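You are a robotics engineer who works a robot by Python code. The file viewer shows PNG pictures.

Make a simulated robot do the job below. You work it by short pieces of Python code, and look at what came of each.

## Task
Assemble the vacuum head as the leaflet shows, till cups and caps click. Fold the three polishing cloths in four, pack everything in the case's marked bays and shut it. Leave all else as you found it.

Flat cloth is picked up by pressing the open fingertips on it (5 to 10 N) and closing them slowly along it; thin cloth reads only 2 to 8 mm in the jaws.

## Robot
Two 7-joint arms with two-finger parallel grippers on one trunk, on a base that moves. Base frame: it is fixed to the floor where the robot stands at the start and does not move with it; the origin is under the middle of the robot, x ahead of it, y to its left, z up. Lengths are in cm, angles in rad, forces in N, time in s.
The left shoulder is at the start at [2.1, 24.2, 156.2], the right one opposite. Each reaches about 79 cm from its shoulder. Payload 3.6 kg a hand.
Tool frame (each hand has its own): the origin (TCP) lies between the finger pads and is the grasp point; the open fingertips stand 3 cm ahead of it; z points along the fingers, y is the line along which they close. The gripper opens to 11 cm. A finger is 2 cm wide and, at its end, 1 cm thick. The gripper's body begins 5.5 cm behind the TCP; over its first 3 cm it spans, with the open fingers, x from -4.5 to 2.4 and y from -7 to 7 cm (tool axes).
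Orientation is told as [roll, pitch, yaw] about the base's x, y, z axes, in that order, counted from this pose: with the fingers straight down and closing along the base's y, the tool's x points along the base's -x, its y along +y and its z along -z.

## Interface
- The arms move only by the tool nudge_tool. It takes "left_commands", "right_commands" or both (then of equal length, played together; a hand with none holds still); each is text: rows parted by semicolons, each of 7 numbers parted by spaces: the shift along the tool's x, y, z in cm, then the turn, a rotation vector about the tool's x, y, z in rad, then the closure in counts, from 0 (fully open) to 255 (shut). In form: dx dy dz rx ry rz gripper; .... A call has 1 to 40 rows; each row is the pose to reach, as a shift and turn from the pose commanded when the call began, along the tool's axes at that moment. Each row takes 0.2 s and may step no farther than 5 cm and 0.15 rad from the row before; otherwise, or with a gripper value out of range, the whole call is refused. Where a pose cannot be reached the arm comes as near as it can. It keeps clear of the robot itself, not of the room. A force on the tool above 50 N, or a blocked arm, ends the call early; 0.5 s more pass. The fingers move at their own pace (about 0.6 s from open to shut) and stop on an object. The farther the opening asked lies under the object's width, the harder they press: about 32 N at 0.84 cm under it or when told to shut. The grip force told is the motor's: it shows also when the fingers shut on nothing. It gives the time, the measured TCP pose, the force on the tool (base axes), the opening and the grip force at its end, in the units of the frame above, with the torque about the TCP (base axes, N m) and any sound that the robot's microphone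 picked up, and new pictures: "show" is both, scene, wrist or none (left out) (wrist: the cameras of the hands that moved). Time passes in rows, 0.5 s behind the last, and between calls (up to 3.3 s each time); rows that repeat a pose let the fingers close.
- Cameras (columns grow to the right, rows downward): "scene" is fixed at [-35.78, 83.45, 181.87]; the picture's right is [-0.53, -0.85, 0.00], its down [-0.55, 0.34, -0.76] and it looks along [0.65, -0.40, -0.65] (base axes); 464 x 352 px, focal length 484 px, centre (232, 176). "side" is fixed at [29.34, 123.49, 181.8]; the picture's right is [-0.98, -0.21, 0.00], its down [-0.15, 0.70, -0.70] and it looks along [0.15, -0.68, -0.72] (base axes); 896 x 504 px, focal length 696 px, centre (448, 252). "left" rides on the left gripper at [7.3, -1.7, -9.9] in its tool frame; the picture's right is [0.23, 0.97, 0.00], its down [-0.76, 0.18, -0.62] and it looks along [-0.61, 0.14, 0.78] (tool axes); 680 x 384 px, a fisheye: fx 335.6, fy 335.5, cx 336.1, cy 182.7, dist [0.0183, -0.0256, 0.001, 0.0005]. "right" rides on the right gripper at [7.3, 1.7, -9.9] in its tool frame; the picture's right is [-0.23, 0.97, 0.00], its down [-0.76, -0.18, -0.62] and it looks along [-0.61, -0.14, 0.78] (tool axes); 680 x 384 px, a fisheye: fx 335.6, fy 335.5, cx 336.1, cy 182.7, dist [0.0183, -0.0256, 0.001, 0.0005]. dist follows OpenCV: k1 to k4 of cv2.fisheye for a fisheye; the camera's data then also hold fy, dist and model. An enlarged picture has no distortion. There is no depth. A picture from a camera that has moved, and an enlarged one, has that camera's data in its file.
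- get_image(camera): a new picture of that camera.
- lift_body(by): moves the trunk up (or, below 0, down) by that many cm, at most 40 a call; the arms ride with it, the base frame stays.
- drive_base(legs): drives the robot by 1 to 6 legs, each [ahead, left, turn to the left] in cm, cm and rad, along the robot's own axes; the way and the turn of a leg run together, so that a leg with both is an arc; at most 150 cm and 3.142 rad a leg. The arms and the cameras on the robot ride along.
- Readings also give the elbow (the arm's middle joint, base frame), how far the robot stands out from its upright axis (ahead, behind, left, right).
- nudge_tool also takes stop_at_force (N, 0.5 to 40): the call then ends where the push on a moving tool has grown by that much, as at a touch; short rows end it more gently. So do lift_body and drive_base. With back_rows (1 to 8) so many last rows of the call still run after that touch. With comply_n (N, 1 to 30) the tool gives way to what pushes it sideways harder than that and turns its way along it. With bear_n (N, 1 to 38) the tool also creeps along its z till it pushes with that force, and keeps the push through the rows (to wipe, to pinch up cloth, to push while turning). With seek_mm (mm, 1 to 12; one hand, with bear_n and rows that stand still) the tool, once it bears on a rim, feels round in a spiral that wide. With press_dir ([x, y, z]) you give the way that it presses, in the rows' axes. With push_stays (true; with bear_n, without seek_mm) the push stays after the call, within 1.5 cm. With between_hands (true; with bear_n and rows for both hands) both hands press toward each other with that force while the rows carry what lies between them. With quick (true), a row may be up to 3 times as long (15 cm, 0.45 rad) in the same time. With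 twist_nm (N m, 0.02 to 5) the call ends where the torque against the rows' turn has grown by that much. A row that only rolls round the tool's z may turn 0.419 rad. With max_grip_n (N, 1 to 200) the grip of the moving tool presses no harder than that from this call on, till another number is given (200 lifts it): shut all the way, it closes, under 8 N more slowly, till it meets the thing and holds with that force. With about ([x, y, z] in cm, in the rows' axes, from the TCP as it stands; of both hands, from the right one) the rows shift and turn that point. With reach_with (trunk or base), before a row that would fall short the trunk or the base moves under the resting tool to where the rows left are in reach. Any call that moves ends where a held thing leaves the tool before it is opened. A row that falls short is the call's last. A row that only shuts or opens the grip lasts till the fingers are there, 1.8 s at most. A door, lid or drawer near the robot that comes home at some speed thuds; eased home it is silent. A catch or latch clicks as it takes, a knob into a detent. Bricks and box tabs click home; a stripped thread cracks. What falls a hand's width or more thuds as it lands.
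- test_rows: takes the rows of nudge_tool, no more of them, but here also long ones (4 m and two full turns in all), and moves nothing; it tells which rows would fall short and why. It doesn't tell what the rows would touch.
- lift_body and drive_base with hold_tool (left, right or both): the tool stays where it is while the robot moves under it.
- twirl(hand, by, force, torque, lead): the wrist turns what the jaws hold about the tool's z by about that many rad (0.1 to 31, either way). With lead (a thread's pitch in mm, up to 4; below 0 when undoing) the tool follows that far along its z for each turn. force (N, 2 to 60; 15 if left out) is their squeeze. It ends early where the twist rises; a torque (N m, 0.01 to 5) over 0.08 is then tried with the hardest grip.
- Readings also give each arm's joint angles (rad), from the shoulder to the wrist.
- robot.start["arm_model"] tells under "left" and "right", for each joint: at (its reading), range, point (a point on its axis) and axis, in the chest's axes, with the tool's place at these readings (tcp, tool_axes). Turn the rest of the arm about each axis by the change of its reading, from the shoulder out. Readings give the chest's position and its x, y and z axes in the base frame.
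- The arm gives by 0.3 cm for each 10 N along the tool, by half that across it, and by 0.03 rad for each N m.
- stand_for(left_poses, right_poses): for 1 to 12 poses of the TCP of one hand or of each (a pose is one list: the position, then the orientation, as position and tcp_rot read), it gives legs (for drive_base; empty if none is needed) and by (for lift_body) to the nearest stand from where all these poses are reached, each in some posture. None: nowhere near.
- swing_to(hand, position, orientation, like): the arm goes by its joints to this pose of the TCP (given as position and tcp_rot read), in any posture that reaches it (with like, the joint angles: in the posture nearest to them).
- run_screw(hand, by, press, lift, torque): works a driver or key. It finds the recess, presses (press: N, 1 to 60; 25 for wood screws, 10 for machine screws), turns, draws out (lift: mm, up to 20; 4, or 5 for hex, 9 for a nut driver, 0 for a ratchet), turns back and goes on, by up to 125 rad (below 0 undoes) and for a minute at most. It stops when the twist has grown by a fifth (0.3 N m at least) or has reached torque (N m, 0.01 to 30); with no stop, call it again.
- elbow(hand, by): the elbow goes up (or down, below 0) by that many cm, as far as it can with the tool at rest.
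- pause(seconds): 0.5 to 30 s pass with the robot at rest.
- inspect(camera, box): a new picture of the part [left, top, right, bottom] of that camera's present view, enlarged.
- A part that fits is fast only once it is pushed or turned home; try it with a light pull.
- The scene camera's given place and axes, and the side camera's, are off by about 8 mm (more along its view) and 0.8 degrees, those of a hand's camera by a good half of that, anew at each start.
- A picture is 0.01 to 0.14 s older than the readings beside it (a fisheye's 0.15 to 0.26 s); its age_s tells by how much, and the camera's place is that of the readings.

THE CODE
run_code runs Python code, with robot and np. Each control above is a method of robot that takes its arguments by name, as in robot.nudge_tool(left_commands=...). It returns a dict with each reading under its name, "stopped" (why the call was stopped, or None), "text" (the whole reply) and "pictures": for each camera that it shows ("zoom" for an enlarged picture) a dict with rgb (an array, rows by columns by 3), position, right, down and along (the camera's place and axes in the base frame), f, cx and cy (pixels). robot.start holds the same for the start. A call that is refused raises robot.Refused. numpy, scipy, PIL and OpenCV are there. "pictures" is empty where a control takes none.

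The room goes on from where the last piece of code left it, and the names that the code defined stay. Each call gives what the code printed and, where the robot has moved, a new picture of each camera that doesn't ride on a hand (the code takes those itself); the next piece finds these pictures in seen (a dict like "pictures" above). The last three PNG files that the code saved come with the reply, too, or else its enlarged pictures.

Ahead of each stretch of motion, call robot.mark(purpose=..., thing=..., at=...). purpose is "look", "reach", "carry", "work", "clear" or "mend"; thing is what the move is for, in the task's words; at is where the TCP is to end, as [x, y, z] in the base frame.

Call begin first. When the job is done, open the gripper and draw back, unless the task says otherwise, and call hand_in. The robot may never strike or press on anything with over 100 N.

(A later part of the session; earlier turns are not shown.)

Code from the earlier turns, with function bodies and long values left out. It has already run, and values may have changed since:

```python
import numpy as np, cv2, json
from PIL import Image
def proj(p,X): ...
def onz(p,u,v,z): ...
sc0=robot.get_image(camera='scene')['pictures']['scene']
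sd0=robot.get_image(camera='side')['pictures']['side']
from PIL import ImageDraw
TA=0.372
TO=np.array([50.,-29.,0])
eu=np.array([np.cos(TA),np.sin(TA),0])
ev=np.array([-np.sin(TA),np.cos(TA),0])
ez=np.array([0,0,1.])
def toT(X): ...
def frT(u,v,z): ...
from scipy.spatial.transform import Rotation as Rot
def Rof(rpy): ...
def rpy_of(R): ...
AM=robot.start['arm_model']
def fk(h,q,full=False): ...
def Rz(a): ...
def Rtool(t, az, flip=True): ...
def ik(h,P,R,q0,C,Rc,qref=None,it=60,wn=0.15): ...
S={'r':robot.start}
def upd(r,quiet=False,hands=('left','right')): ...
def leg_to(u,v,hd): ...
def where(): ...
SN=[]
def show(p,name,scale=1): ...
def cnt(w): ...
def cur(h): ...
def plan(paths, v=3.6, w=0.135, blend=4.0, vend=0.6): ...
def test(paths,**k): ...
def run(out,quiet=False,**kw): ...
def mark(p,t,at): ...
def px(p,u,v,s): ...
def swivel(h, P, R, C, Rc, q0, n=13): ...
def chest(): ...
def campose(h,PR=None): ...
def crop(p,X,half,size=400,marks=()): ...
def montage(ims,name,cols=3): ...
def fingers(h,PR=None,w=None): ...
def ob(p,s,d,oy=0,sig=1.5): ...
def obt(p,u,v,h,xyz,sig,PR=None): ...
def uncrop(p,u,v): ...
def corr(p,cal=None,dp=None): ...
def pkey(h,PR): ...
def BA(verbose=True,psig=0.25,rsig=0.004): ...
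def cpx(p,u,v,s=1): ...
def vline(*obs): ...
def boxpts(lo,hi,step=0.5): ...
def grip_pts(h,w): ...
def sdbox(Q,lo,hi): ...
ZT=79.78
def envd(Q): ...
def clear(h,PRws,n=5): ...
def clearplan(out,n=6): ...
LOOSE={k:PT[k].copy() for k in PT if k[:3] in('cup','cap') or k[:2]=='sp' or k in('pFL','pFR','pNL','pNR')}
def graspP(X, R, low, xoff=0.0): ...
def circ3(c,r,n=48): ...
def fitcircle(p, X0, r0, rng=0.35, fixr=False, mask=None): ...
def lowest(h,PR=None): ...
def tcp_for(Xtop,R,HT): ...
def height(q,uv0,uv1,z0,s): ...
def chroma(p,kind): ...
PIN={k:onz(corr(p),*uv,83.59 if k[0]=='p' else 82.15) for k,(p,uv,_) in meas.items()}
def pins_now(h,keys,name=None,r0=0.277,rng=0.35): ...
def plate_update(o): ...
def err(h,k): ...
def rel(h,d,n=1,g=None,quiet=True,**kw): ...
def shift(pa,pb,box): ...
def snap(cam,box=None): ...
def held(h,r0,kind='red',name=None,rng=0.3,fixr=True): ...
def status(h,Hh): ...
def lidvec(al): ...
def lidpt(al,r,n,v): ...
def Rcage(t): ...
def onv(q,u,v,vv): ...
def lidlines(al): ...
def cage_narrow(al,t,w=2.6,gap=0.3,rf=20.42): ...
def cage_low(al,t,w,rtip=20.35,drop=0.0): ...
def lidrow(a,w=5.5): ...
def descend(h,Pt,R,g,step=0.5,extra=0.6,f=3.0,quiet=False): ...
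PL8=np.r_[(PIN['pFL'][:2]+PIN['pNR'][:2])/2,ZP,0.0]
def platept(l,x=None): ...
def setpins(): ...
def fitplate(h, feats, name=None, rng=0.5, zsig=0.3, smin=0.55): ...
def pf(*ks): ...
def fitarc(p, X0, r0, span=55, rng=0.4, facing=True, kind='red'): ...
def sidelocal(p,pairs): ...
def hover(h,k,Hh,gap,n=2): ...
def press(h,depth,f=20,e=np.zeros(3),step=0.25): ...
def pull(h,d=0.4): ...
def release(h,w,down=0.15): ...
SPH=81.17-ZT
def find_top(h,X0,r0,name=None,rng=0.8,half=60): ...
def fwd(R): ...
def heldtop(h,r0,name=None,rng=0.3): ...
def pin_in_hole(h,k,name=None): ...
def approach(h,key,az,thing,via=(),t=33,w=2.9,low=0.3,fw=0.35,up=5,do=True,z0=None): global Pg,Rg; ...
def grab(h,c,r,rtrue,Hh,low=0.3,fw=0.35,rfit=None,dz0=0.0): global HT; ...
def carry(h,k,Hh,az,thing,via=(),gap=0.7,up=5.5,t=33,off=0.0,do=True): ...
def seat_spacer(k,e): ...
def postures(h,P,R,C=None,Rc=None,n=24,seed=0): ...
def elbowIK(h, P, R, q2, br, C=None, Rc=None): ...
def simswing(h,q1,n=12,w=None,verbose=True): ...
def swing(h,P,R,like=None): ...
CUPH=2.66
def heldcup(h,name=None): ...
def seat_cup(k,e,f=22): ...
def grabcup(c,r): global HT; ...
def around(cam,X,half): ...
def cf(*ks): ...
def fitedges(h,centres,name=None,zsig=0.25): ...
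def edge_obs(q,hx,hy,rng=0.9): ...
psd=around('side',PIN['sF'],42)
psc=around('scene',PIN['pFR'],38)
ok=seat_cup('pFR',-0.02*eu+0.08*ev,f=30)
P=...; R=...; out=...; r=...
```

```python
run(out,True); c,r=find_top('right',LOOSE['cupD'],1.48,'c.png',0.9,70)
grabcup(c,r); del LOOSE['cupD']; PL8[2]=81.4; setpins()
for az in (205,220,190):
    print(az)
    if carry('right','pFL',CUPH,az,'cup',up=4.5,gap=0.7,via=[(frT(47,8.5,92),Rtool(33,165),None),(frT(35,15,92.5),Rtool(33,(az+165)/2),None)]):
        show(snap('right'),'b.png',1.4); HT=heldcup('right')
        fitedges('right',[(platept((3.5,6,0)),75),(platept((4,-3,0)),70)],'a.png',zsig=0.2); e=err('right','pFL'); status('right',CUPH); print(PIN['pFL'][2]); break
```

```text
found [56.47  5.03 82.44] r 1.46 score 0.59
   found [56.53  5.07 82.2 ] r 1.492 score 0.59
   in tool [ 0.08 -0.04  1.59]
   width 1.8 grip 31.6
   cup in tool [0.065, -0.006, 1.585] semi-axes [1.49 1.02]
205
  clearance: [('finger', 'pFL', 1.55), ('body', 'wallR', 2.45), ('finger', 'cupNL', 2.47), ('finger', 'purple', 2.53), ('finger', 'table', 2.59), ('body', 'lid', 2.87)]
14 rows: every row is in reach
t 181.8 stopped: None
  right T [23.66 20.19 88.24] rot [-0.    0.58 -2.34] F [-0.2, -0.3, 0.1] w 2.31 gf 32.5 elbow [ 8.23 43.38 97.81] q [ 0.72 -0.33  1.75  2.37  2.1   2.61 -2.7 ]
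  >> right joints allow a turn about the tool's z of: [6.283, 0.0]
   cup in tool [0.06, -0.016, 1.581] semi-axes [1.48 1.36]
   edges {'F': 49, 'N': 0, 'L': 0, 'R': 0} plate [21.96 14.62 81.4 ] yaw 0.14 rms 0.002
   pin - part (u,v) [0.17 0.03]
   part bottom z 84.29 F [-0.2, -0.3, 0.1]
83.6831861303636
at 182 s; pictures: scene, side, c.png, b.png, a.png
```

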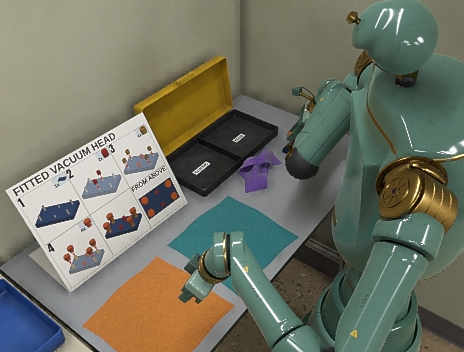

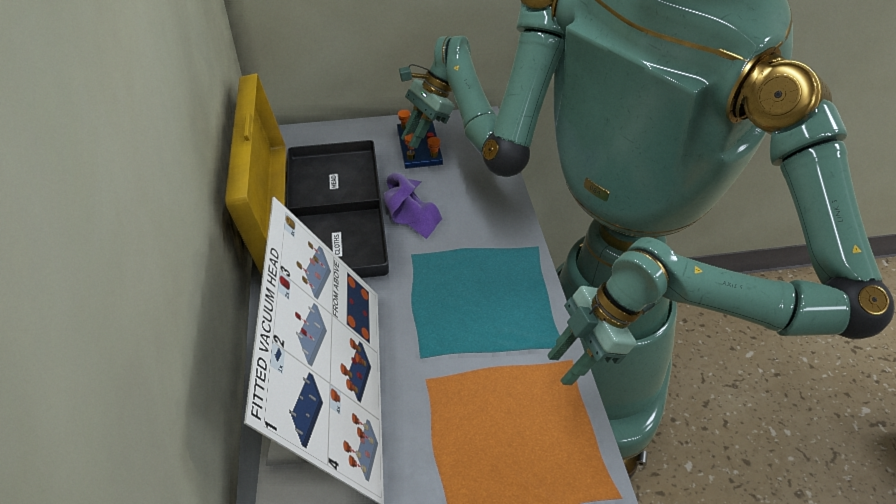

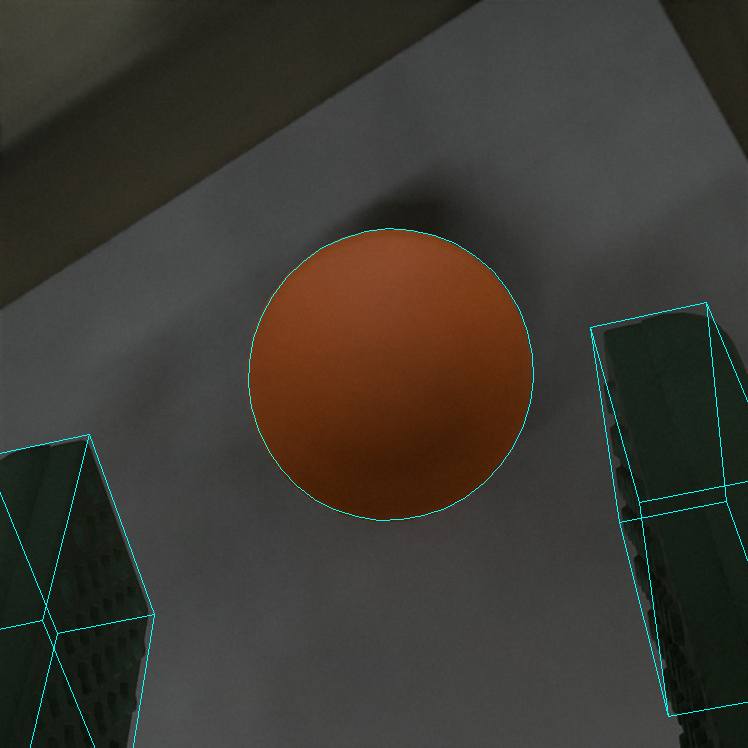

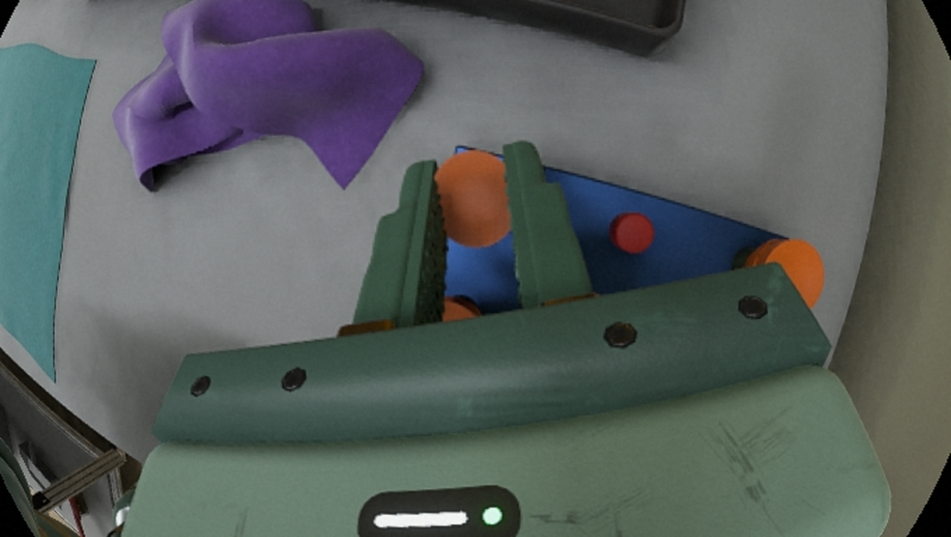

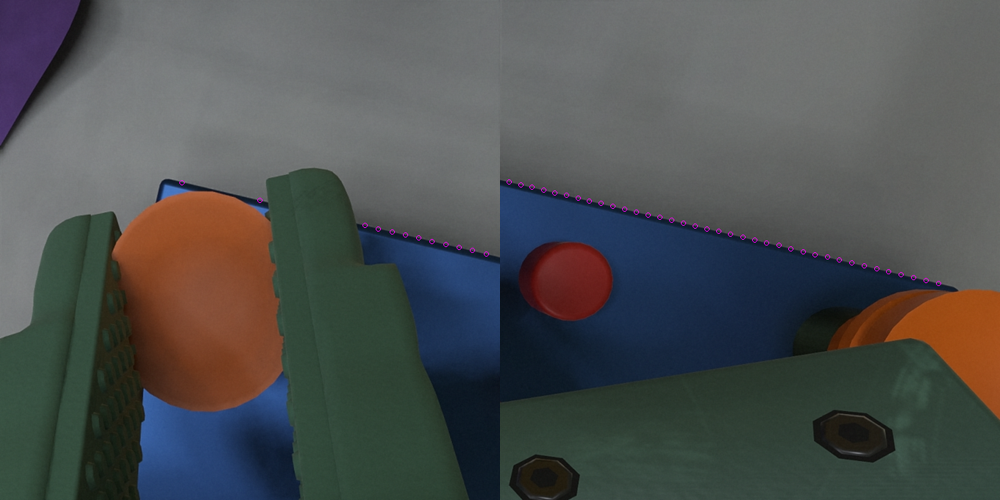

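```python
qa,qb=corr(SN[-2]),corr(SN[-1]); s_=680/500
for z_ in (81.2,81.4,81.6):
    a=Rz(-PL8[3])@(onz(qa,157.7*s_,193*s_,z_-0.08)-PL8[:3]); b=Rz(-PL8[3])@(onz(qb,459*s_,290*s_,z_-0.08)-PL8[:3]); print(z_,a,b,'width',a[1]-b[1])
c1=platept((2.7,0,1.5)); c,r,s=fitcircle(chroma(qb,'red'),c1,0.775,0.4,fixr=True); print('cap',Rz(-PL8[3])@(c-PL8[:3]))
psd=around('side',PIN['sF'],42); psc=around('scene',PIN['pFL'],38)
montage([crop(corr(psd),PIN['pFL']+0.7*ez,70,600)[0],crop(corr(psc),PIN['pFL']+0.7*ez,55,600)[0]],'a.png',2)
pz=around('right',platept((4.3,7.8,0)),40); qz=corr(pz)
crop(qz,platept((4.3,7.8,0)),80,640,[[platept((x,y,-0.08)) for x,y in ((4.51,6),(4.51,8),(2,8))]])[0].save('b.png')
```

```text
81.2 [ 4.23  7.96 -0.28] [ 4.49 -8.03 -0.28] width 15.989676397843816
81.4 [ 4.21  7.92 -0.08] [ 4.48 -7.91 -0.08] width 15.829677731401524
81.6 [4.2  7.89 0.12] [ 4.46 -7.78  0.12] width 15.66967906495925
cap [2.75 0.02 1.5 ]
at 182 s; pictures: a.png, b.png
```

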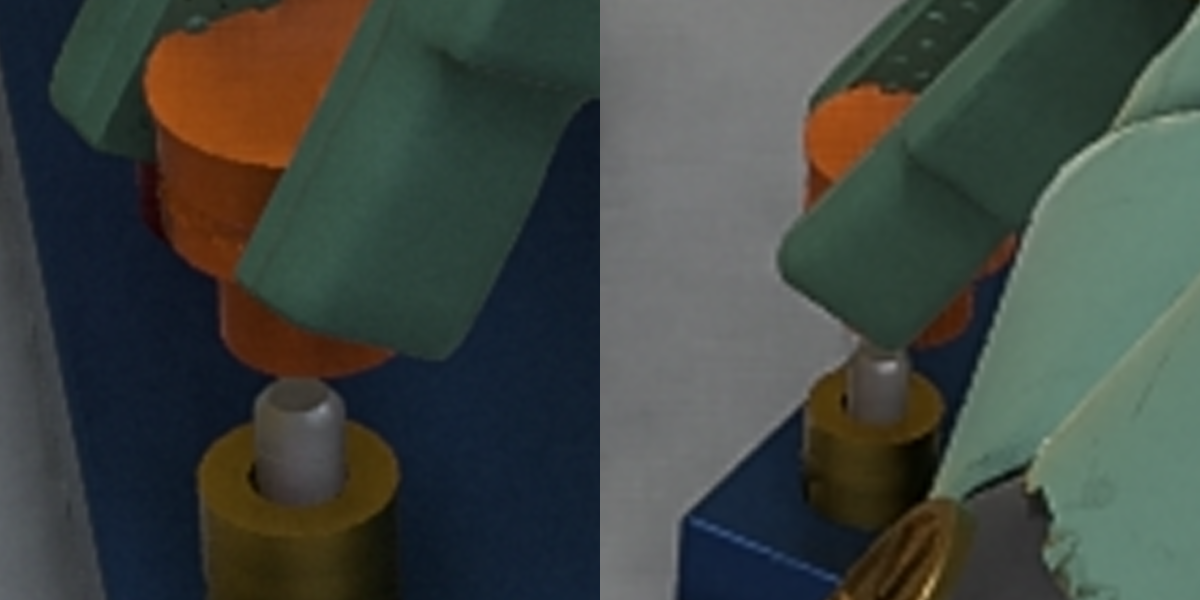

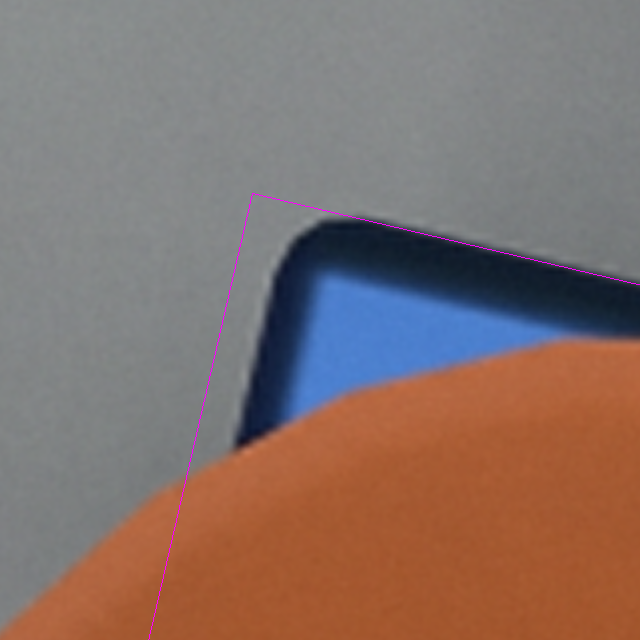

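```python
PL8[2]=81.2; PL8[:2]+=(-0.04*ev)[:2]; setpins()
rel('right',0.19*eu-0.35*ez,1)
fitedges('right',[(platept((3.5,6,0)),75),(platept((4,-3,0)),70)],None,zsig=0.1)
pz=around('right',platept((4.3,7.8,0)),40); qz=corr(pz)
e=err('right','pFL'); status('right',CUPH)
psd=around('side',PIN['sF'],42)
montage([crop(corr(psd),PIN['pFL']+0.7*ez,70,600)[0],crop(qz,platept((4.3,7.8,0)),80,600,[[platept((x,y,-0.08)) for x,y in ((4.51,6),(4.51,8),(2,8))]])[0]],'a.png',2)
```

```text
edges {'F': 49, 'N': 0, 'L': 1, 'R': 0} plate [22.11 14.57 81.2 ] yaw 0.21 rms 0.002
   pin - part (u,v) [ 0.18 -0.02]
   part bottom z 83.92 F [-0.1, -0.1, -0.1]
at 182 s; pictures: scene, side, a.png
```

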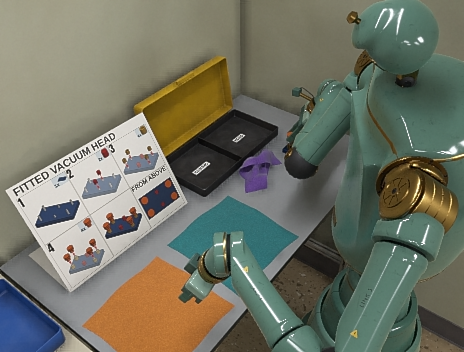

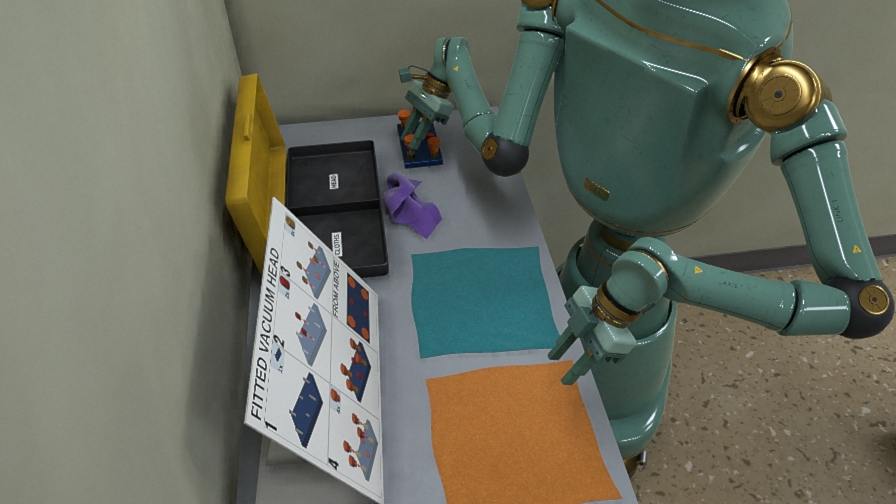

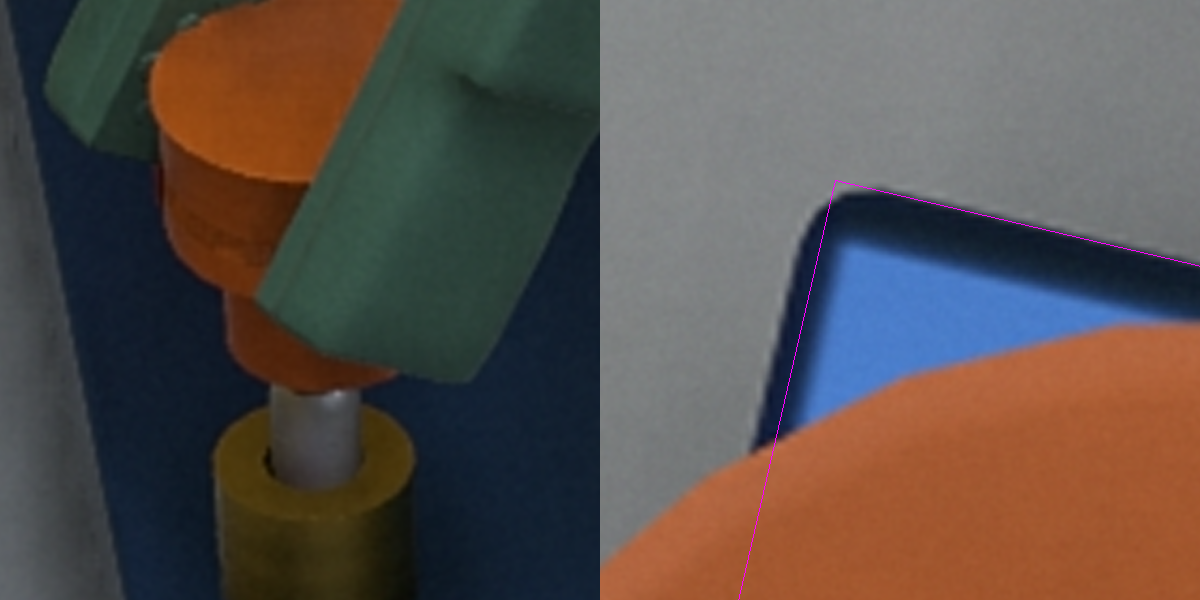

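```python
ok=seat_cup('pFL',0.17*eu+0.0*ev,f=30); print(ok,S['r']['right_ft_force'])
```

```text
t 184.5 stopped: None
  right T [23.88 20.21 86.61] rot [ 0.01  0.59 -2.32] F [-2.6, -0.5, 26.3] w 2.69 gf 32.6 elbow [ 8.99 43.93 98.52] q [ 0.76 -0.33  1.81  2.31  2.21  2.47 -2.67]
  >> right joints allow a turn about the tool's z of: [6.283, 0.0]
  >> heard: snap
   bottom 82.67 spacer top 82.59
True [-2.6, -0.5, 26.3]
at 184 s; pictures: scene, side, a.png
```

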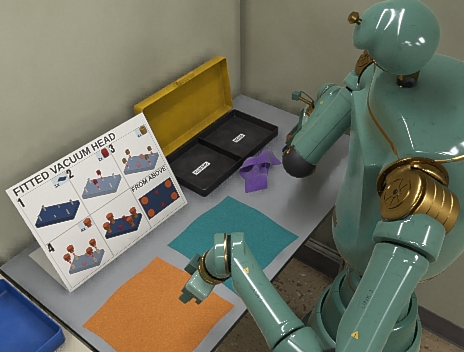

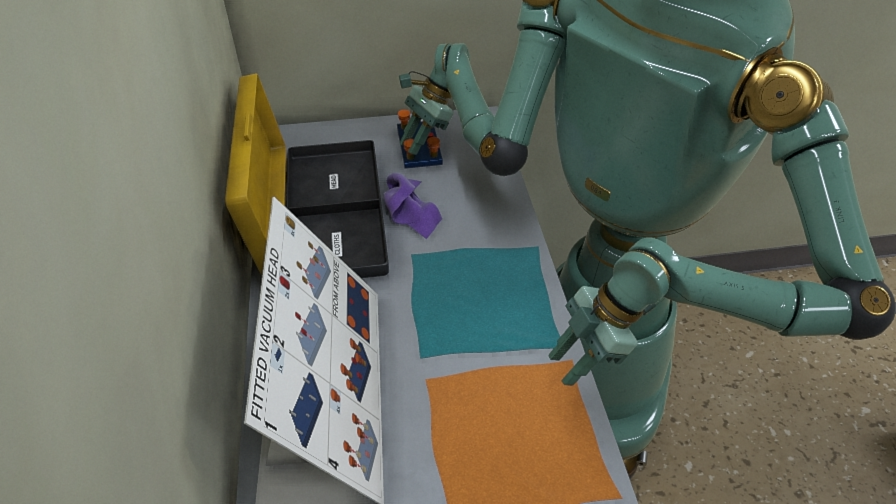

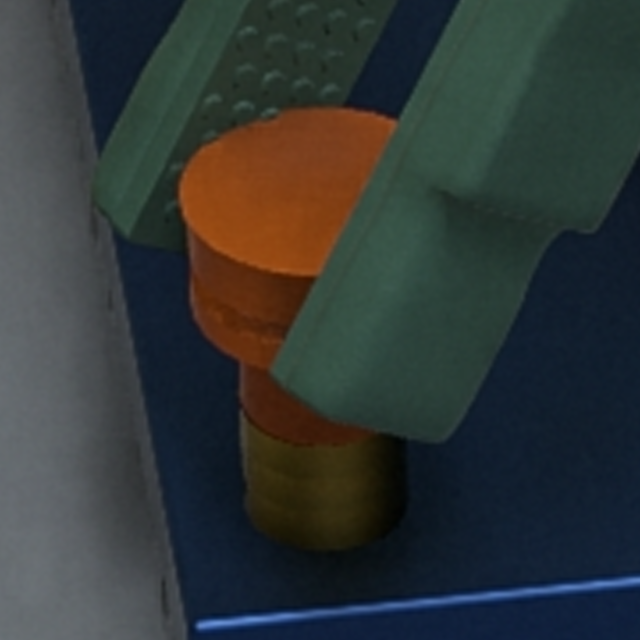

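```python
P,R=cur('right'); r=run({'right':[(P+0.6*ez,R,255),(P+1.22*ez,R,255),(P+1.22*ez,R,255),(P+1.22*ez,R,255)]},True); print('pull',r['right_ft_force'],cur('right')[0][2]-P[2])
if r['right_ft_force'][2]<-1.5:
    P,R=cur('right'); mark('clear','cup',P+14*ez); release('right',4.6,0.15)
    LOOSE['cupFL']=platept((2.7,6,SPH+CUPH))
    upd(robot.lift_body(by=14)); where()
psd=around('side',PL8[:3]+2*ez,42); show(psd,'a.png',1.4)
```

```text
pull [-0.3, -0.5, -5.8] 0.0799999999999983
t 188.2 stopped: None
  left T [  8.21  90.09 107.87] rot [ 0.   -0.53  0.54] F [0.2, 0.2, -0.5] w 3.84 gf 0.0 elbow [-29.19  95.75 122.4 ] q [ 0.73  0.91 -0.92  2.    1.24 -1.46  0.97]
  right T [ 24.02  20.19 100.65] rot [ 0.    0.57 -2.33] F [-0.1, -0.1, -0.2] w 4.59 gf 0.0 elbow [  8.78  44.02 114.88] q [ 0.8  -0.34  1.81  2.28  2.16  2.35 -2.62]
base T [-19.66  45.56] hd 0.544 chest [-19.02  46.55 137.28] [50.0, 30.0, 55.0, 50.0]
at 188 s; pictures: scene, side, a.png
```

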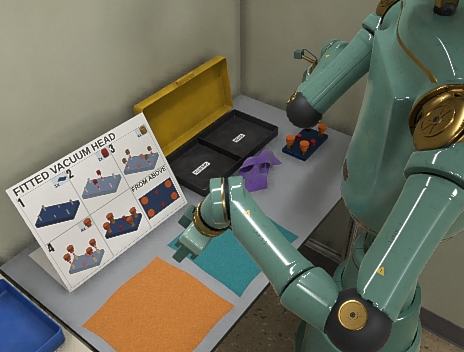

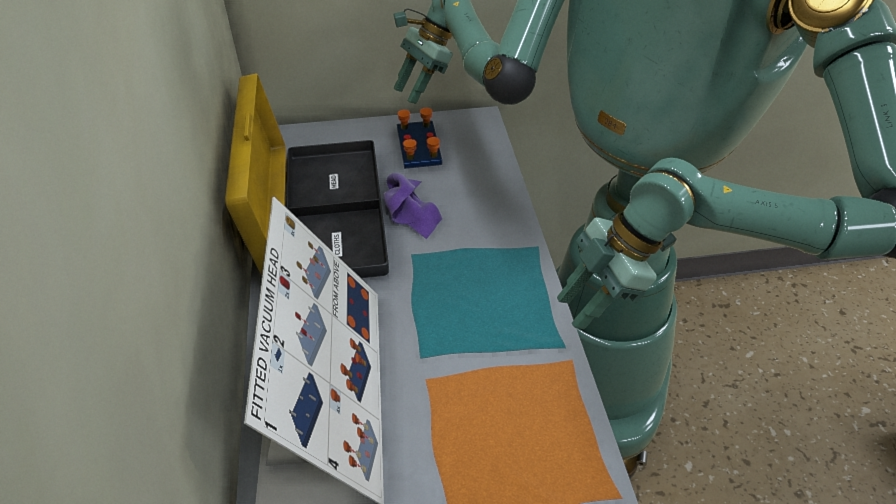

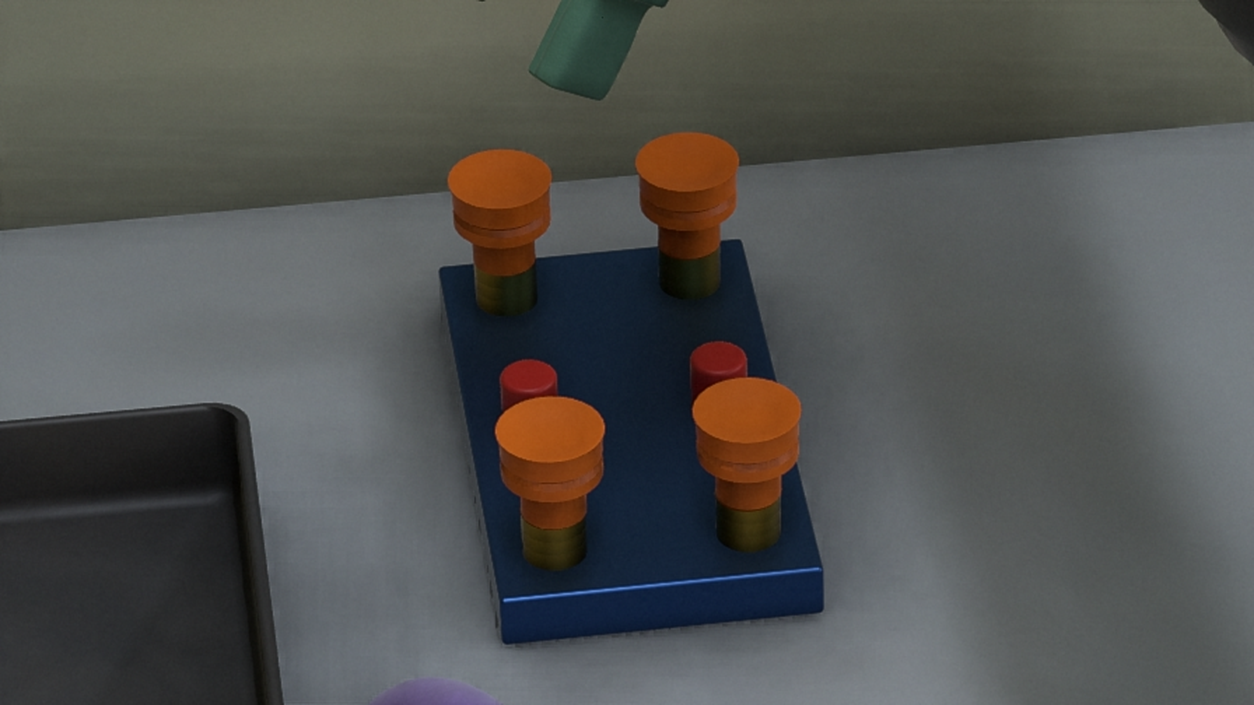

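```python
def orthoT(p,z,u0,u1,v0,v1,s=20,grid=5,marks=()):
    us=np.arange(u1,u0,-1/s); vs=np.arange(v1,v0,-1/s); V,U=np.meshgrid(vs,us)
    Pw=TO+U[...,None]*eu+V[...,None]*ev+z*ez; uv=proj(p,Pw).astype(np.float32)
    im=Image.fromarray(cv2.remap(p['rgb'],uv[...,0],uv[...,1],cv2.INTER_CUBIC)).convert('RGBA')
    ov=Image.new('RGBA',im.size); d=ImageDraw.Draw(ov)
    if grid:
        for u in np.arange(np.ceil(u0/grid)*grid,u1,grid): d.line([(0,(u1-u)*s),(im.width,(u1-u)*s)],fill=(255,255,255,90)); d.text((2,(u1-u)*s),'u%g'%u,fill=(255,255,0,255))
        for v in np.arange(np.ceil(v0/grid)*grid,v1,grid): d.line([((v1-v)*s,0),((v1-v)*s,im.height)],fill=(255,255,255,90)); d.text(((v1-v)*s+2,2),'v%g'%v,fill=(255,255,0,255))
    for Q in marks:
        T=toT(np.array(Q,float).reshape(-1,3)); xy=[((v1-t[1])*s,(u1-t[0])*s) for t in T]
        if len(xy)==1: a,b=xy[0]; d.line([(a-5,b),(a+5,b)],fill=(255,0,255,255)); d.line([(a,b-5),(a,b+5)],fill=(255,0,255,255))
        else: d.line(xy,fill=(255,0,255,255))
    return Image.alpha_composite(im,ov).convert('RGB')
def view(cam,u0,u1,v0,v1,z=80.0):
    base=corr({'side':sd0,'scene':sc0}[cam]); uv=proj(base,np.array([frT(u,v,zz) for u in(u0,u1) for v in(v0,v1) for zz in (z,z+3)]))
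    W,H={'scene':(464,352),'side':(896,504)}[cam]
    return corr(snap(cam,[max(0,uv[:,0].min()),max(0,uv[:,1].min()),min(W,uv[:,0].max()),min(H,uv[:,1].max())]))
q=view('side',-2,34,46,110); orthoT(q,80,-2,34,46,110,18).save('a.png')
def Rfold(h,t):
    # closing along u, camera outward, fingers tipped forward by t
    R=Rcage(t)
    return R if h=='right' else R@Rz(np.pi)
def PR(P,R): return [float(x) for x in P]+[float(x) for x in rpy_of(R)]
poses={h:[PR(frT(26,v,82.8),Rfold(h,0)),PR(frT(16,v,93),Rfold(h,20)),PR(frT(4.5,v,83.5),Rfold(h,35))] for h,v in (('right',53.5),('left',75))}
print(robot.stand_for(left_poses=poses['left'],right_poses=poses['right'])['text'])
C=frT(-27+2.6,64.3,127); Rc=Rz(TA)@Rot.from_euler('y',0.08).as_matrix()
for h in poses:
    for pz_ in poses[h]:
        for br in ((1,-1) if h=='right' else (-1,)):
            print(h,br,elbowIK(h,np.array(pz_[:3]),Rof(pz_[3:]),0.45,br,C,Rc))
```

```text
legs: [[-15.0, -7.5, 0.0]]
by: -40.0
right 1 None
right -1 None
right 1 (array([ 0.71,  0.45, -1.01,  1.97,  2.89,  2.13,  1.91]), array([ -4.02,  28.78, 104.21]))
right -1 (array([ 0.71,  0.45, -1.01,  1.97,  1.21, -2.13,  0.23]), array([ -4.02,  28.78, 104.21]))
right 1 (array([ 0.06,  0.45, -0.97,  2.11,  2.34,  1.69,  2.12]), array([-21.31,  28.73,  97.71]))
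right -1 (array([ 0.06,  0.45, -0.97,  2.11,  0.22, -1.69, -0.  ]), array([-21.31,  28.73,  97.71]))
left -1 None
left -1 (array([ 0.72,  0.45, -1.01,  1.97,  1.22, -2.12,  0.24]), array([ -3.87,  99.81, 104.32]))
left -1 (array([ 0.07,  0.45, -0.98,  2.11,  0.22, -1.69,  0.01]), array([-21.13,  99.87,  97.7 ]))
at 188 s; pictures: scene, side, a.png
```

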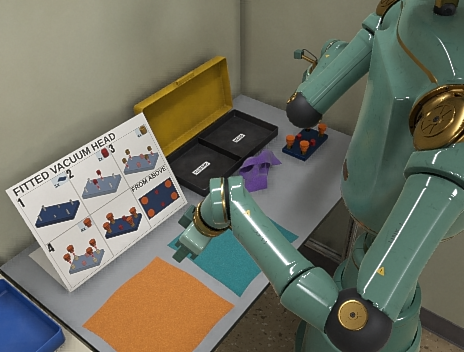

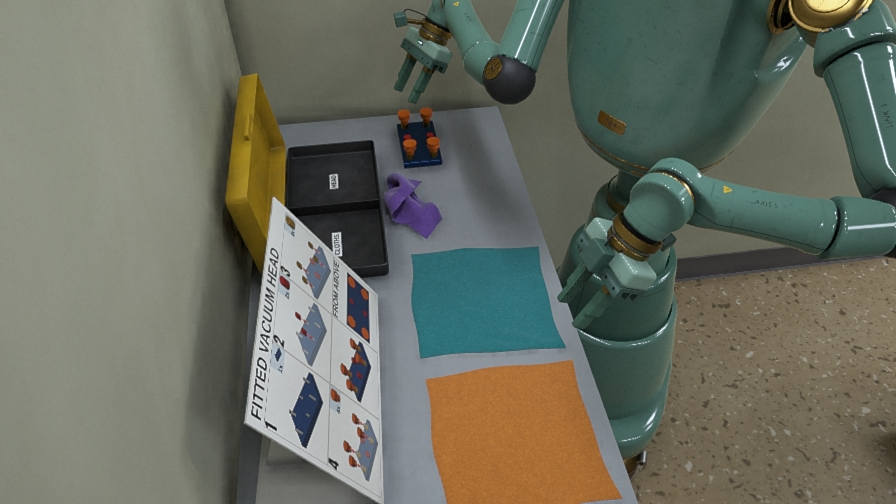

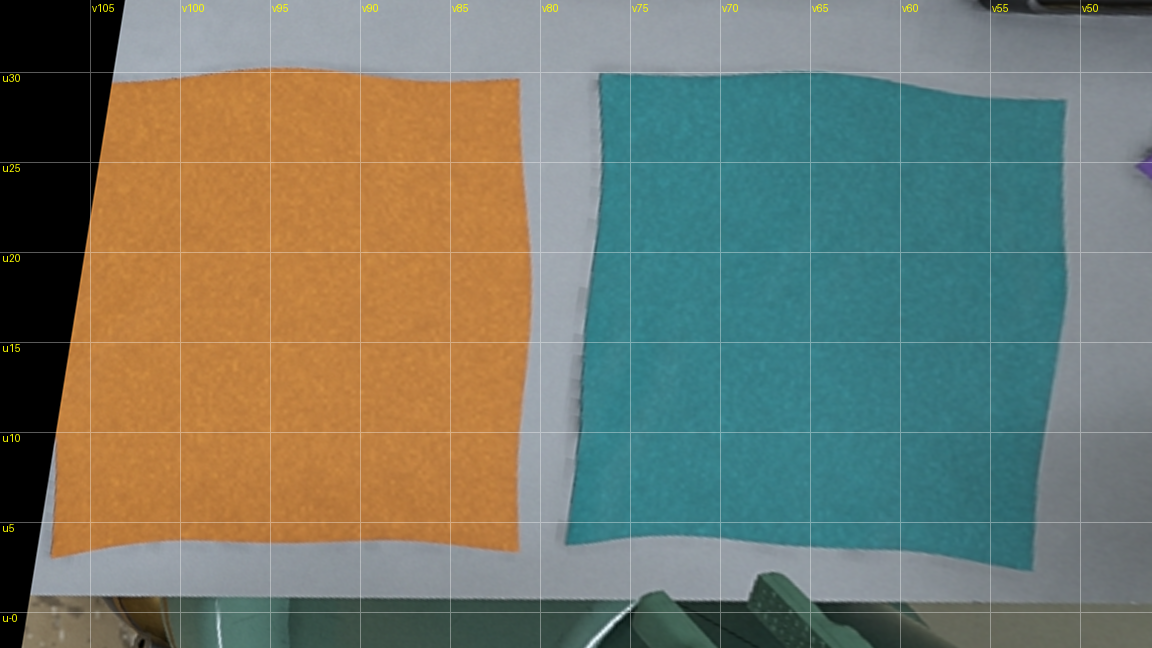

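```python
import inspect as _insp
where()
ps=snap('side'); pc=snap('scene')
from PIL import Image
Image.fromarray(ps['rgb']).save('side.png'); Image.fromarray(pc['rgb']).save('scene.png')
```

```text
base T [-19.66  45.56] hd 0.544 chest [-19.02  46.55 137.28] [50.0, 30.0, 55.0, 50.0]
at 188 s; pictures: side.png, scene.png
```

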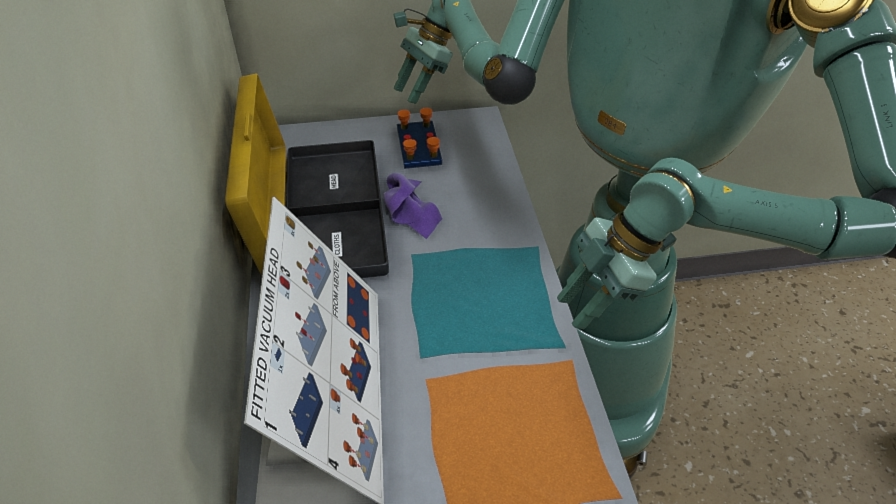

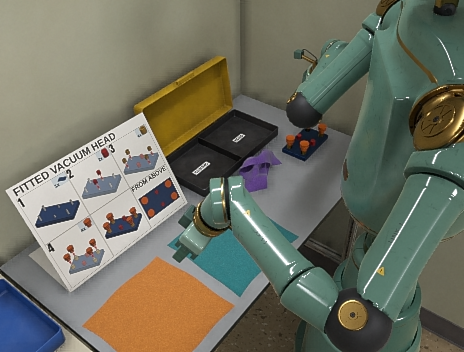

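```python
p1=view('side',19,35,22,49); show(p1,'a.png')
p2=view('scene',19,35,22,49); show(p2,'b.png')
p3=view('side',0,32,48,82); orthoT(p3,ZT+0.2,-1,33,47,83,s=24).save('c.png')
for h in('left','right'):
    print(h,np.array(AM[h]['range']).round(2).tolist())
    p,r,pts,ax=fk(h,np.array(S['r'][h+'_joint angles']),True); print(pts.round(1),p.round(1), np.linalg.norm(p-pts[5]))
print(toT(corr(sd0)['position']),toT(corr(sc0)['position']))
```

```text
left [[-1.15, 2.97], [-0.4, 2.57], [-2.57, 2.57], [0.03, 2.51], [-2.86, 2.86], [-2.86, 2.86], [-3.0, 3.0]]
[[  2.   17.4   0. ]
 [  2.   24.2   0. ]
 [  5.8  31.6  -4.3]
 [ 17.3  47.4 -14.4]
 [ 25.1  41.8 -14.4]
 [ 37.3  26.7 -11.7]
 [ 40.   25.7 -16.4]] [ 46.7  23.2 -27.9] 19.0002237514943
right [[-1.15, 2.97], [-0.4, 2.57], [-2.57, 2.57], [0.03, 2.51], [-2.86, 2.86], [-2.86, 2.86], [-3.0, 3.0]]
[[  2.  -17.4   0. ]
 [  2.  -24.2   0. ]
 [  8.3 -21.   -6.1]
 [ 23.3 -16.5 -21.6]
 [ 21.3 -25.9 -22.7]
 [ 13.7 -43.7 -20.2]
 [ 16.8 -44.  -24.7]] [ 24.4 -44.8 -35.8] 19.00016910339075
[ 36.28 149.59 181.52] [-38.32 135.66 181.74]
at 188 s; pictures: a.png, b.png, c.png
```

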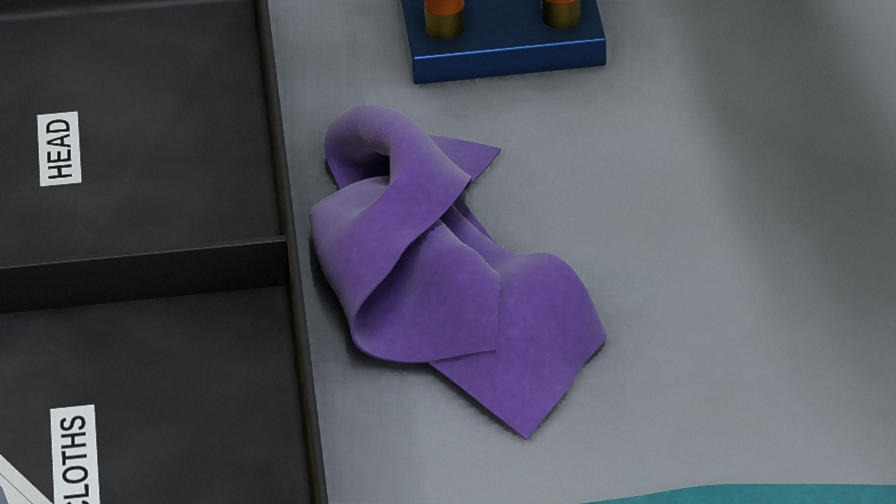

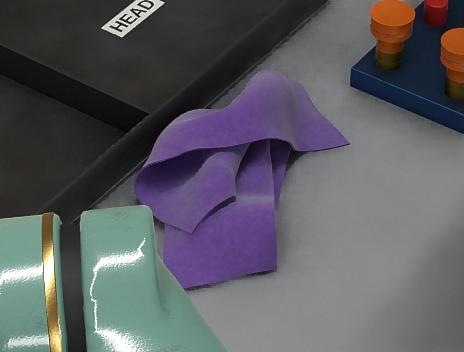

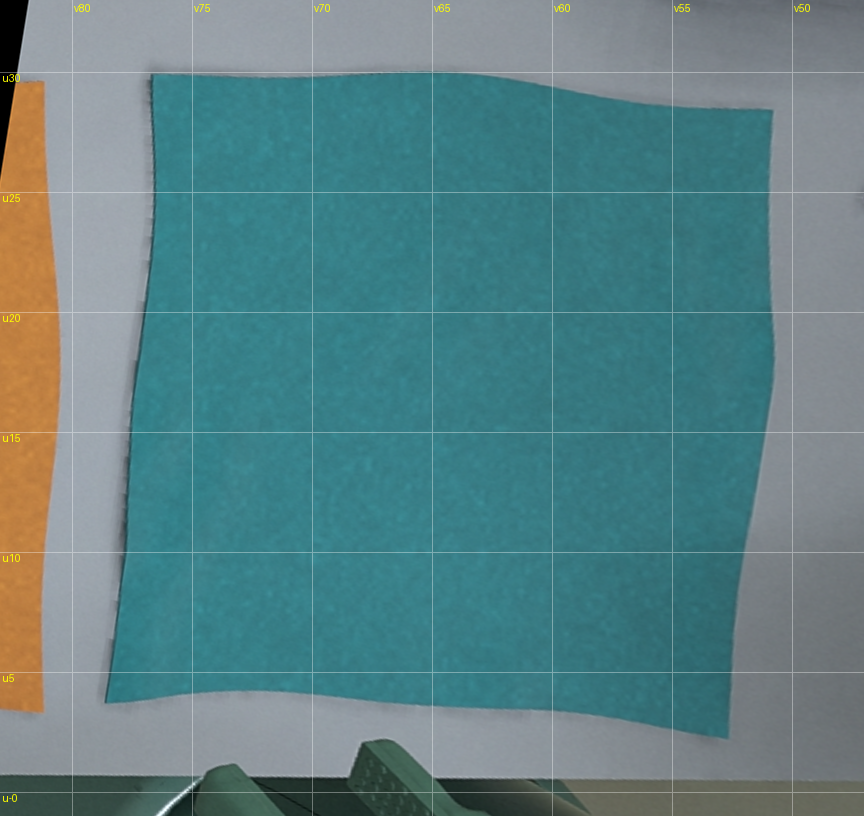

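```python
def chestAt(u,v,hd,z):
    # approximate chest pose for a stand (trunk bows when low)
    fw=np.interp(z,[122,134,137.3,150],[4,1.2,0.9,0.5]); pit=np.interp(z,[122,134,137.3,150],[0.11,0.045,0.033,0.01])
    Rb=Rz(TA+hd); C=frT(u,v,z)+Rb@np.array([fw,0,0]); return C,Rb@Rot.from_rotvec([0,pit,0]).as_matrix()
def Rpin(az,t,cam):
    # closing line along table azimuth az (deg) = direction of the fold's travel; wrist leans by t toward az; cam=+1: camera to the left of travel
    a=np.radians(az); t=np.radians(t); d=np.cos(a)*eu+np.sin(a)*ev; l=np.cross(ez,d)
    z=-np.cos(t)*ez-np.sin(t)*d; x=cam*l; return np.stack([x,np.cross(z,x),z],1)
print(np.abs(Rpin(180,20,1)-Rfold('right',20)).max(),np.abs(Rpin(180,20,-1)-Rfold('left',20)).max())
def tipP(u,v,z,R): return frT(u,v,z)-3*R[:,2]
for ub,zc in[(-24,128),(-22,130),(-22,134),(-20,134),(-20,137.3),(-24,124)]:
    C,Rc=chestAt(ub,65,0,zc); print('stand',ub,zc)
    for h,v,cam,q0 in(('right',54,1,[.7,.5,.5,1.2,.5,-1,0]),('left',74,-1,[.7,.5,-.5,1.2,-.5,-1,0])):
        q=np.array(q0,float)
        for u,z,t in((26.5,ZT,0),(16,ZT+8,15),(8,ZT+2,40),(3,ZT+8,40)):
            R=Rpin(176,t,cam); q,e,pts=ik(h,tipP(u,v,z,R),R,q,C,Rc,qref=np.r_[q[0],0.5,q[2:]],it=80)
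            print('  ',h,u,t,'err %.2f'%e,q.round(2),'elbow',toT(pts[3]),'ws %.1f'%np.linalg.norm(pts[5]-pts[1]))
```

```text
1.1102230246251565e-16 2.220446049250313e-16
stand -24 128
   right 26.5 0 err 0.00 [ 0.6  -0.19 -0.16  1.08  0.58 -2.   -0.61] elbow [ -1.63  47.26 102.91] ws 54.5
   right 16 15 err 0.00 [ 0.15 -0.12 -0.37  1.98  0.66 -2.34 -0.35] elbow [-14.64  45.62  97.29] ws 37.8
   right 8 40 err 0.00 [-0.04  0.42 -0.96  2.09 -0.01 -1.63  0.05] elbow [-21.35  30.38  98.4 ] ws 35.1
   right 3 40 err 0.00 [-0.18  0.41 -0.98  2.36 -0.03 -1.84  0.04] elbow [-25.5   30.53  98.91] ws 28.5
   left 26.5 0 err 0.00 [ 0.62 -0.23 -0.17  1.04  0.55 -1.97 -0.73] elbow [ -1.34  81.71 103.41] ws 55.0
   left 16 15 err 0.00 [ 0.15 -0.14 -0.4   1.96  0.67 -2.32 -0.46] elbow [-14.43  83.85  97.4 ] ws 38.2
   left 8 40 err 0.00 [-0.04  0.42 -0.96  2.09 -0.   -1.53 -0.11] elbow [-21.32  99.6   98.38] ws 35.1
   left 3 40 err 0.00 [-0.18  0.41 -0.99  2.35 -0.02 -1.75 -0.11] elbow [-25.41  99.47  98.88] ws 28.5
stand -22 130
   right 26.5 0 err 0.00 [ 0.54 -0.17 -0.19  1.1   0.57 -1.95 -0.62] elbow [ -1.44  46.72 103.9 ] ws 54.2
   right 16 15 err 0.00 [ 0.09 -0.05 -0.42  1.99  0.64 -2.25 -0.33] elbow [-14.57  43.67  98.87] ws 37.6
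   right 8 40 err 0.00 [-0.08  0.43 -0.99  2.05 -0.08 -1.57  0.09] elbow [-20.7   30.07 100.61] ws 36.3
   right 3 40 err 0.00 [-0.23  0.44 -1.02  2.31 -0.11 -1.77  0.08] elbow [-24.92  29.75 101.44] ws 29.7
   left 26.5 0 err 0.00 [ 0.56 -0.2  -0.22  1.06  0.56 -1.93 -0.73] elbow [ -1.06  82.43 104.35] ws 54.7
   left 16 15 err 0.00 [ 0.1  -0.06 -0.46  1.97  0.66 -2.23 -0.43] elbow [-14.15  86.08  98.94] ws 38.1
   left 8 40 err 0.00 [-0.07  0.43 -1.    2.05 -0.08 -1.47 -0.06] elbow [-20.43 100.05 100.61] ws 36.3
   left 3 40 err 0.00 [-0.22  0.45 -1.03  2.31 -0.1  -1.68 -0.07] elbow [-24.6  100.38 101.4 ] ws 29.8
stand -22 134
   right 26.5 0 err 0.00 [ 0.59 -0.18 -0.18  0.84  0.46 -1.69 -0.73] elbow [ -0.55  46.86 109.22] ws 57.1
   right 16 15 err 0.00 [ 0.06 -0.03 -0.42  1.86  0.53 -2.03 -0.44] elbow [-15.59  43.06 102.86] ws 40.7
   right 8 40 err 0.00 [-0.13  0.37 -0.93  1.88 -0.18 -1.37  0.02] elbow [-22.42  31.73 104.18] ws 40.1
   right 3 40 err 0.00 [-0.28  0.41 -0.95  2.16 -0.19 -1.57  0.02] elbow [-26.61  30.56 105.38] ws 33.5
   left 26.5 0 err 0.00 [ 0.62 -0.19 -0.24  0.79  0.47 -1.66 -0.83] elbow [  0.05  82.53 109.84] ws 57.6
   left 16 15 err 0.00 [ 0.09 -0.02 -0.47  1.84  0.57 -2.02 -0.52] elbow [-14.85  87.3  102.91] ws 41.1
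   left 8 40 err 0.00 [-0.11  0.38 -0.95  1.88 -0.17 -1.29 -0.11] elbow [-21.83  98.63 104.21] ws 40.1
   left 3 40 err 0.00 [-0.26  0.42 -0.97  2.16 -0.18 -1.49 -0.11] elbow [-25.97  99.81 105.33] ws 33.5
stand -20 134
   right 26.5 0 err 0.00 [ 0.5  -0.16 -0.22  0.99  0.51 -1.77 -0.68] elbow [ -0.79  46.3  107.59] ws 55.6
   right 16 15 err 0.00 [ 0.02  0.01 -0.46  1.92  0.56 -2.05 -0.38] elbow [-14.94  41.76 102.68] ws 39.3
   right 8 40 err 0.00 [-0.15  0.4  -0.98  1.91 -0.21 -1.41  0.09] elbow [-20.93  30.83 104.53] ws 39.5
   right 3 40 err 0.00 [-0.3   0.44 -1.    2.18 -0.23 -1.6   0.09] elbow [-25.16  29.71 105.86] ws 33.0
   left 26.5 0 err 0.00 [ 0.53 -0.17 -0.29  0.95  0.53 -1.75 -0.77] elbow [ -0.2   83.22 108.06] ws 56.1
   left 16 15 err 0.00 [ 0.05  0.03 -0.52  1.9   0.59 -2.03 -0.45] elbow [-14.08  88.61 102.72] ws 39.7
   left 8 40 err 0.00 [-0.12  0.42 -1.01  1.91 -0.19 -1.32 -0.03] elbow [-20.22  99.54 104.55] ws 39.5
   left 3 40 err 0.00 [-0.27  0.46 -1.03  2.18 -0.22 -1.52 -0.04] elbow [-24.4  100.66 105.77] ws 33.1
stand -20 137.3
   right 26.5 0 err 0.00 [ 0.55 -0.17 -0.19  0.77  0.41 -1.56 -0.77] elbow [  0.4   46.74 111.98] ws 57.8
   right 16 15 err 0.00 [-0.    0.   -0.45  1.81  0.46 -1.88 -0.47] elbow [-15.67  42.03 105.99] ws 41.7
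   right 8 40 err 0.00 [-0.19  0.34 -0.92  1.77 -0.31 -1.25  0.05] elbow [-22.02  32.48 107.46] ws 42.6
   right 3 40 err 0.00 [-0.34  0.4  -0.94  2.06 -0.31 -1.44  0.05] elbow [-26.29  30.74 109.05] ws 36.1
   left 26.5 0 err 0.00 [ 0.58 -0.19 -0.27  0.71  0.43 -1.53 -0.86] elbow [  1.12  82.67 112.64] ws 58.3
   left 16 15 err 0.00 [ 0.03  0.02 -0.51  1.79  0.5  -1.87 -0.54] elbow [-14.76  88.5  106.02] ws 42.1
   left 8 40 err 0.00 [-0.16  0.36 -0.96  1.77 -0.29 -1.17 -0.07] elbow [-21.31  97.97 107.47] ws 42.6
   left 3 40 err 0.00 [-0.31  0.42 -0.98  2.05 -0.29 -1.37 -0.07] elbow [-25.53  99.7  108.96] ws 36.1
stand -24 124
   right 26.5 0 err 0.00 [ 0.59 -0.25 -0.1   1.27  0.62 -2.23 -0.54] elbow [-1.78 48.74 98.55] ws 51.8
   right 16 15 err 0.00 [ 0.16 -0.25 -0.31  2.09  0.69 -2.56 -0.33] elbow [-13.96  49.47  94.06] ws 35.1
   right 8 40 err 0.00 [-0.02  0.42 -0.97  2.24  0.08 -1.8   0.07] elbow [-20.41  30.17  94.43] ws 31.5
   right 3 40 err 0.00 [-0.16  0.38 -1.01  2.49  0.03 -2.03  0.05] elbow [-24.65  31.46  94.57] ws 25.0
   left 26.5 0 err 0.00 [ 0.6  -0.32 -0.05  1.23  0.5  -2.19 -0.72] elbow [-1.87 79.11 99.26] ws 52.4
   left 16 15 err 0.00 [ 0.15 -0.31 -0.32  2.07  0.62 -2.5  -0.52] elbow [-14.32  78.86  94.54] ws 35.6
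   left 8 40 err 0.00 [-0.06  0.4  -0.94  2.24  0.05 -1.68 -0.14] elbow [-21.39  99.16  94.26] ws 31.5
   left 3 40 err 0.00 [-0.19  0.36 -0.99  2.48  0.01 -1.9  -0.15] elbow [-25.47  98.    94.57] ws 25.0
at 188 s; pictures: none, as the robot has not moved
```

```python
mark('reach','teal polishing cloth',frT(26.5,54,ZT+3))
l=leg_to(-23,64.5,0.0); print(l)
upd(robot.drive_base(legs=[l])); where()
upd(robot.lift_body(by=-6.0)); where()
C,Rc=chest(); print(Rc.round(3))
R=Rpin(176,0,1); P=tipP(25.6,54.2,ZT+7,R)
for q2 in (0.0,0.25,0.5):
    r=elbowIK('right',P,R,q2,-1)
    if r is not None: print(q2,r[0].round(2),r[1])
```

```text
[1.896825410232177, 19.374504305744058, -0.544]
t 191.4 stopped: None
  left T [ 23.55  88.12 107.91] rot [ 0.   -0.53  0.  ] F [0.4, 0.4, -0.3] w 3.84 gf 0.0 elbow [ -5.5  112.18 122.39] q [ 0.73  0.91 -0.92  2.    1.24 -1.46  0.97]
  right T [  1.07  20.07 100.79] rot [ 0.    0.58 -2.87] F [-0.2, 0.0, 0.1] w 4.59 gf 0.0 elbow [  2.37  47.58 116.8 ] q [ 0.9  -0.31  1.9   2.28  2.12  2.32 -2.71]
base T [-23.7   64.85] hd -0.002 chest [-22.23  64.89 137.34] [50.0, 30.0, 55.0, 50.0]
t 192.7 stopped: None
  left T [ 23.51  88.01 102.02] rot [ 0.   -0.53  0.  ] F [0.3, 0.2, -0.4] w 3.84 gf 0.0 elbow [ -5.1  112.65 116.59] q [ 0.74  0.93 -0.92  2.04  1.23 -1.46  0.99]
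  right T [ 1.03 20.03 94.81] rot [ 0.    0.58 -2.87] F [-0.1, -0.5, -0.3] w 4.59 gf 0.0 elbow [  2.64  47.49 110.09] q [ 0.89 -0.31  1.9   2.29  2.11  2.37 -2.74]
base T [-23.7   64.83] hd 0.0 chest [-21.39  64.79 131.37] [50.0, 30.0, 55.0, 50.0]
[[ 0.93 -0.36  0.05]
 [ 0.36  0.93  0.02]
 [-0.06 -0.    1.  ]]
0.0 [ 0.62  0.   -0.48  1.25  1.02 -2.18 -0.27] [ -0.53  41.99 106.33]
0.25 [ 0.86  0.25 -1.02  1.25  1.39 -1.91 -0.1 ] [  3.75  35.33 110.87]
at 193 s; pictures: scene, side
```

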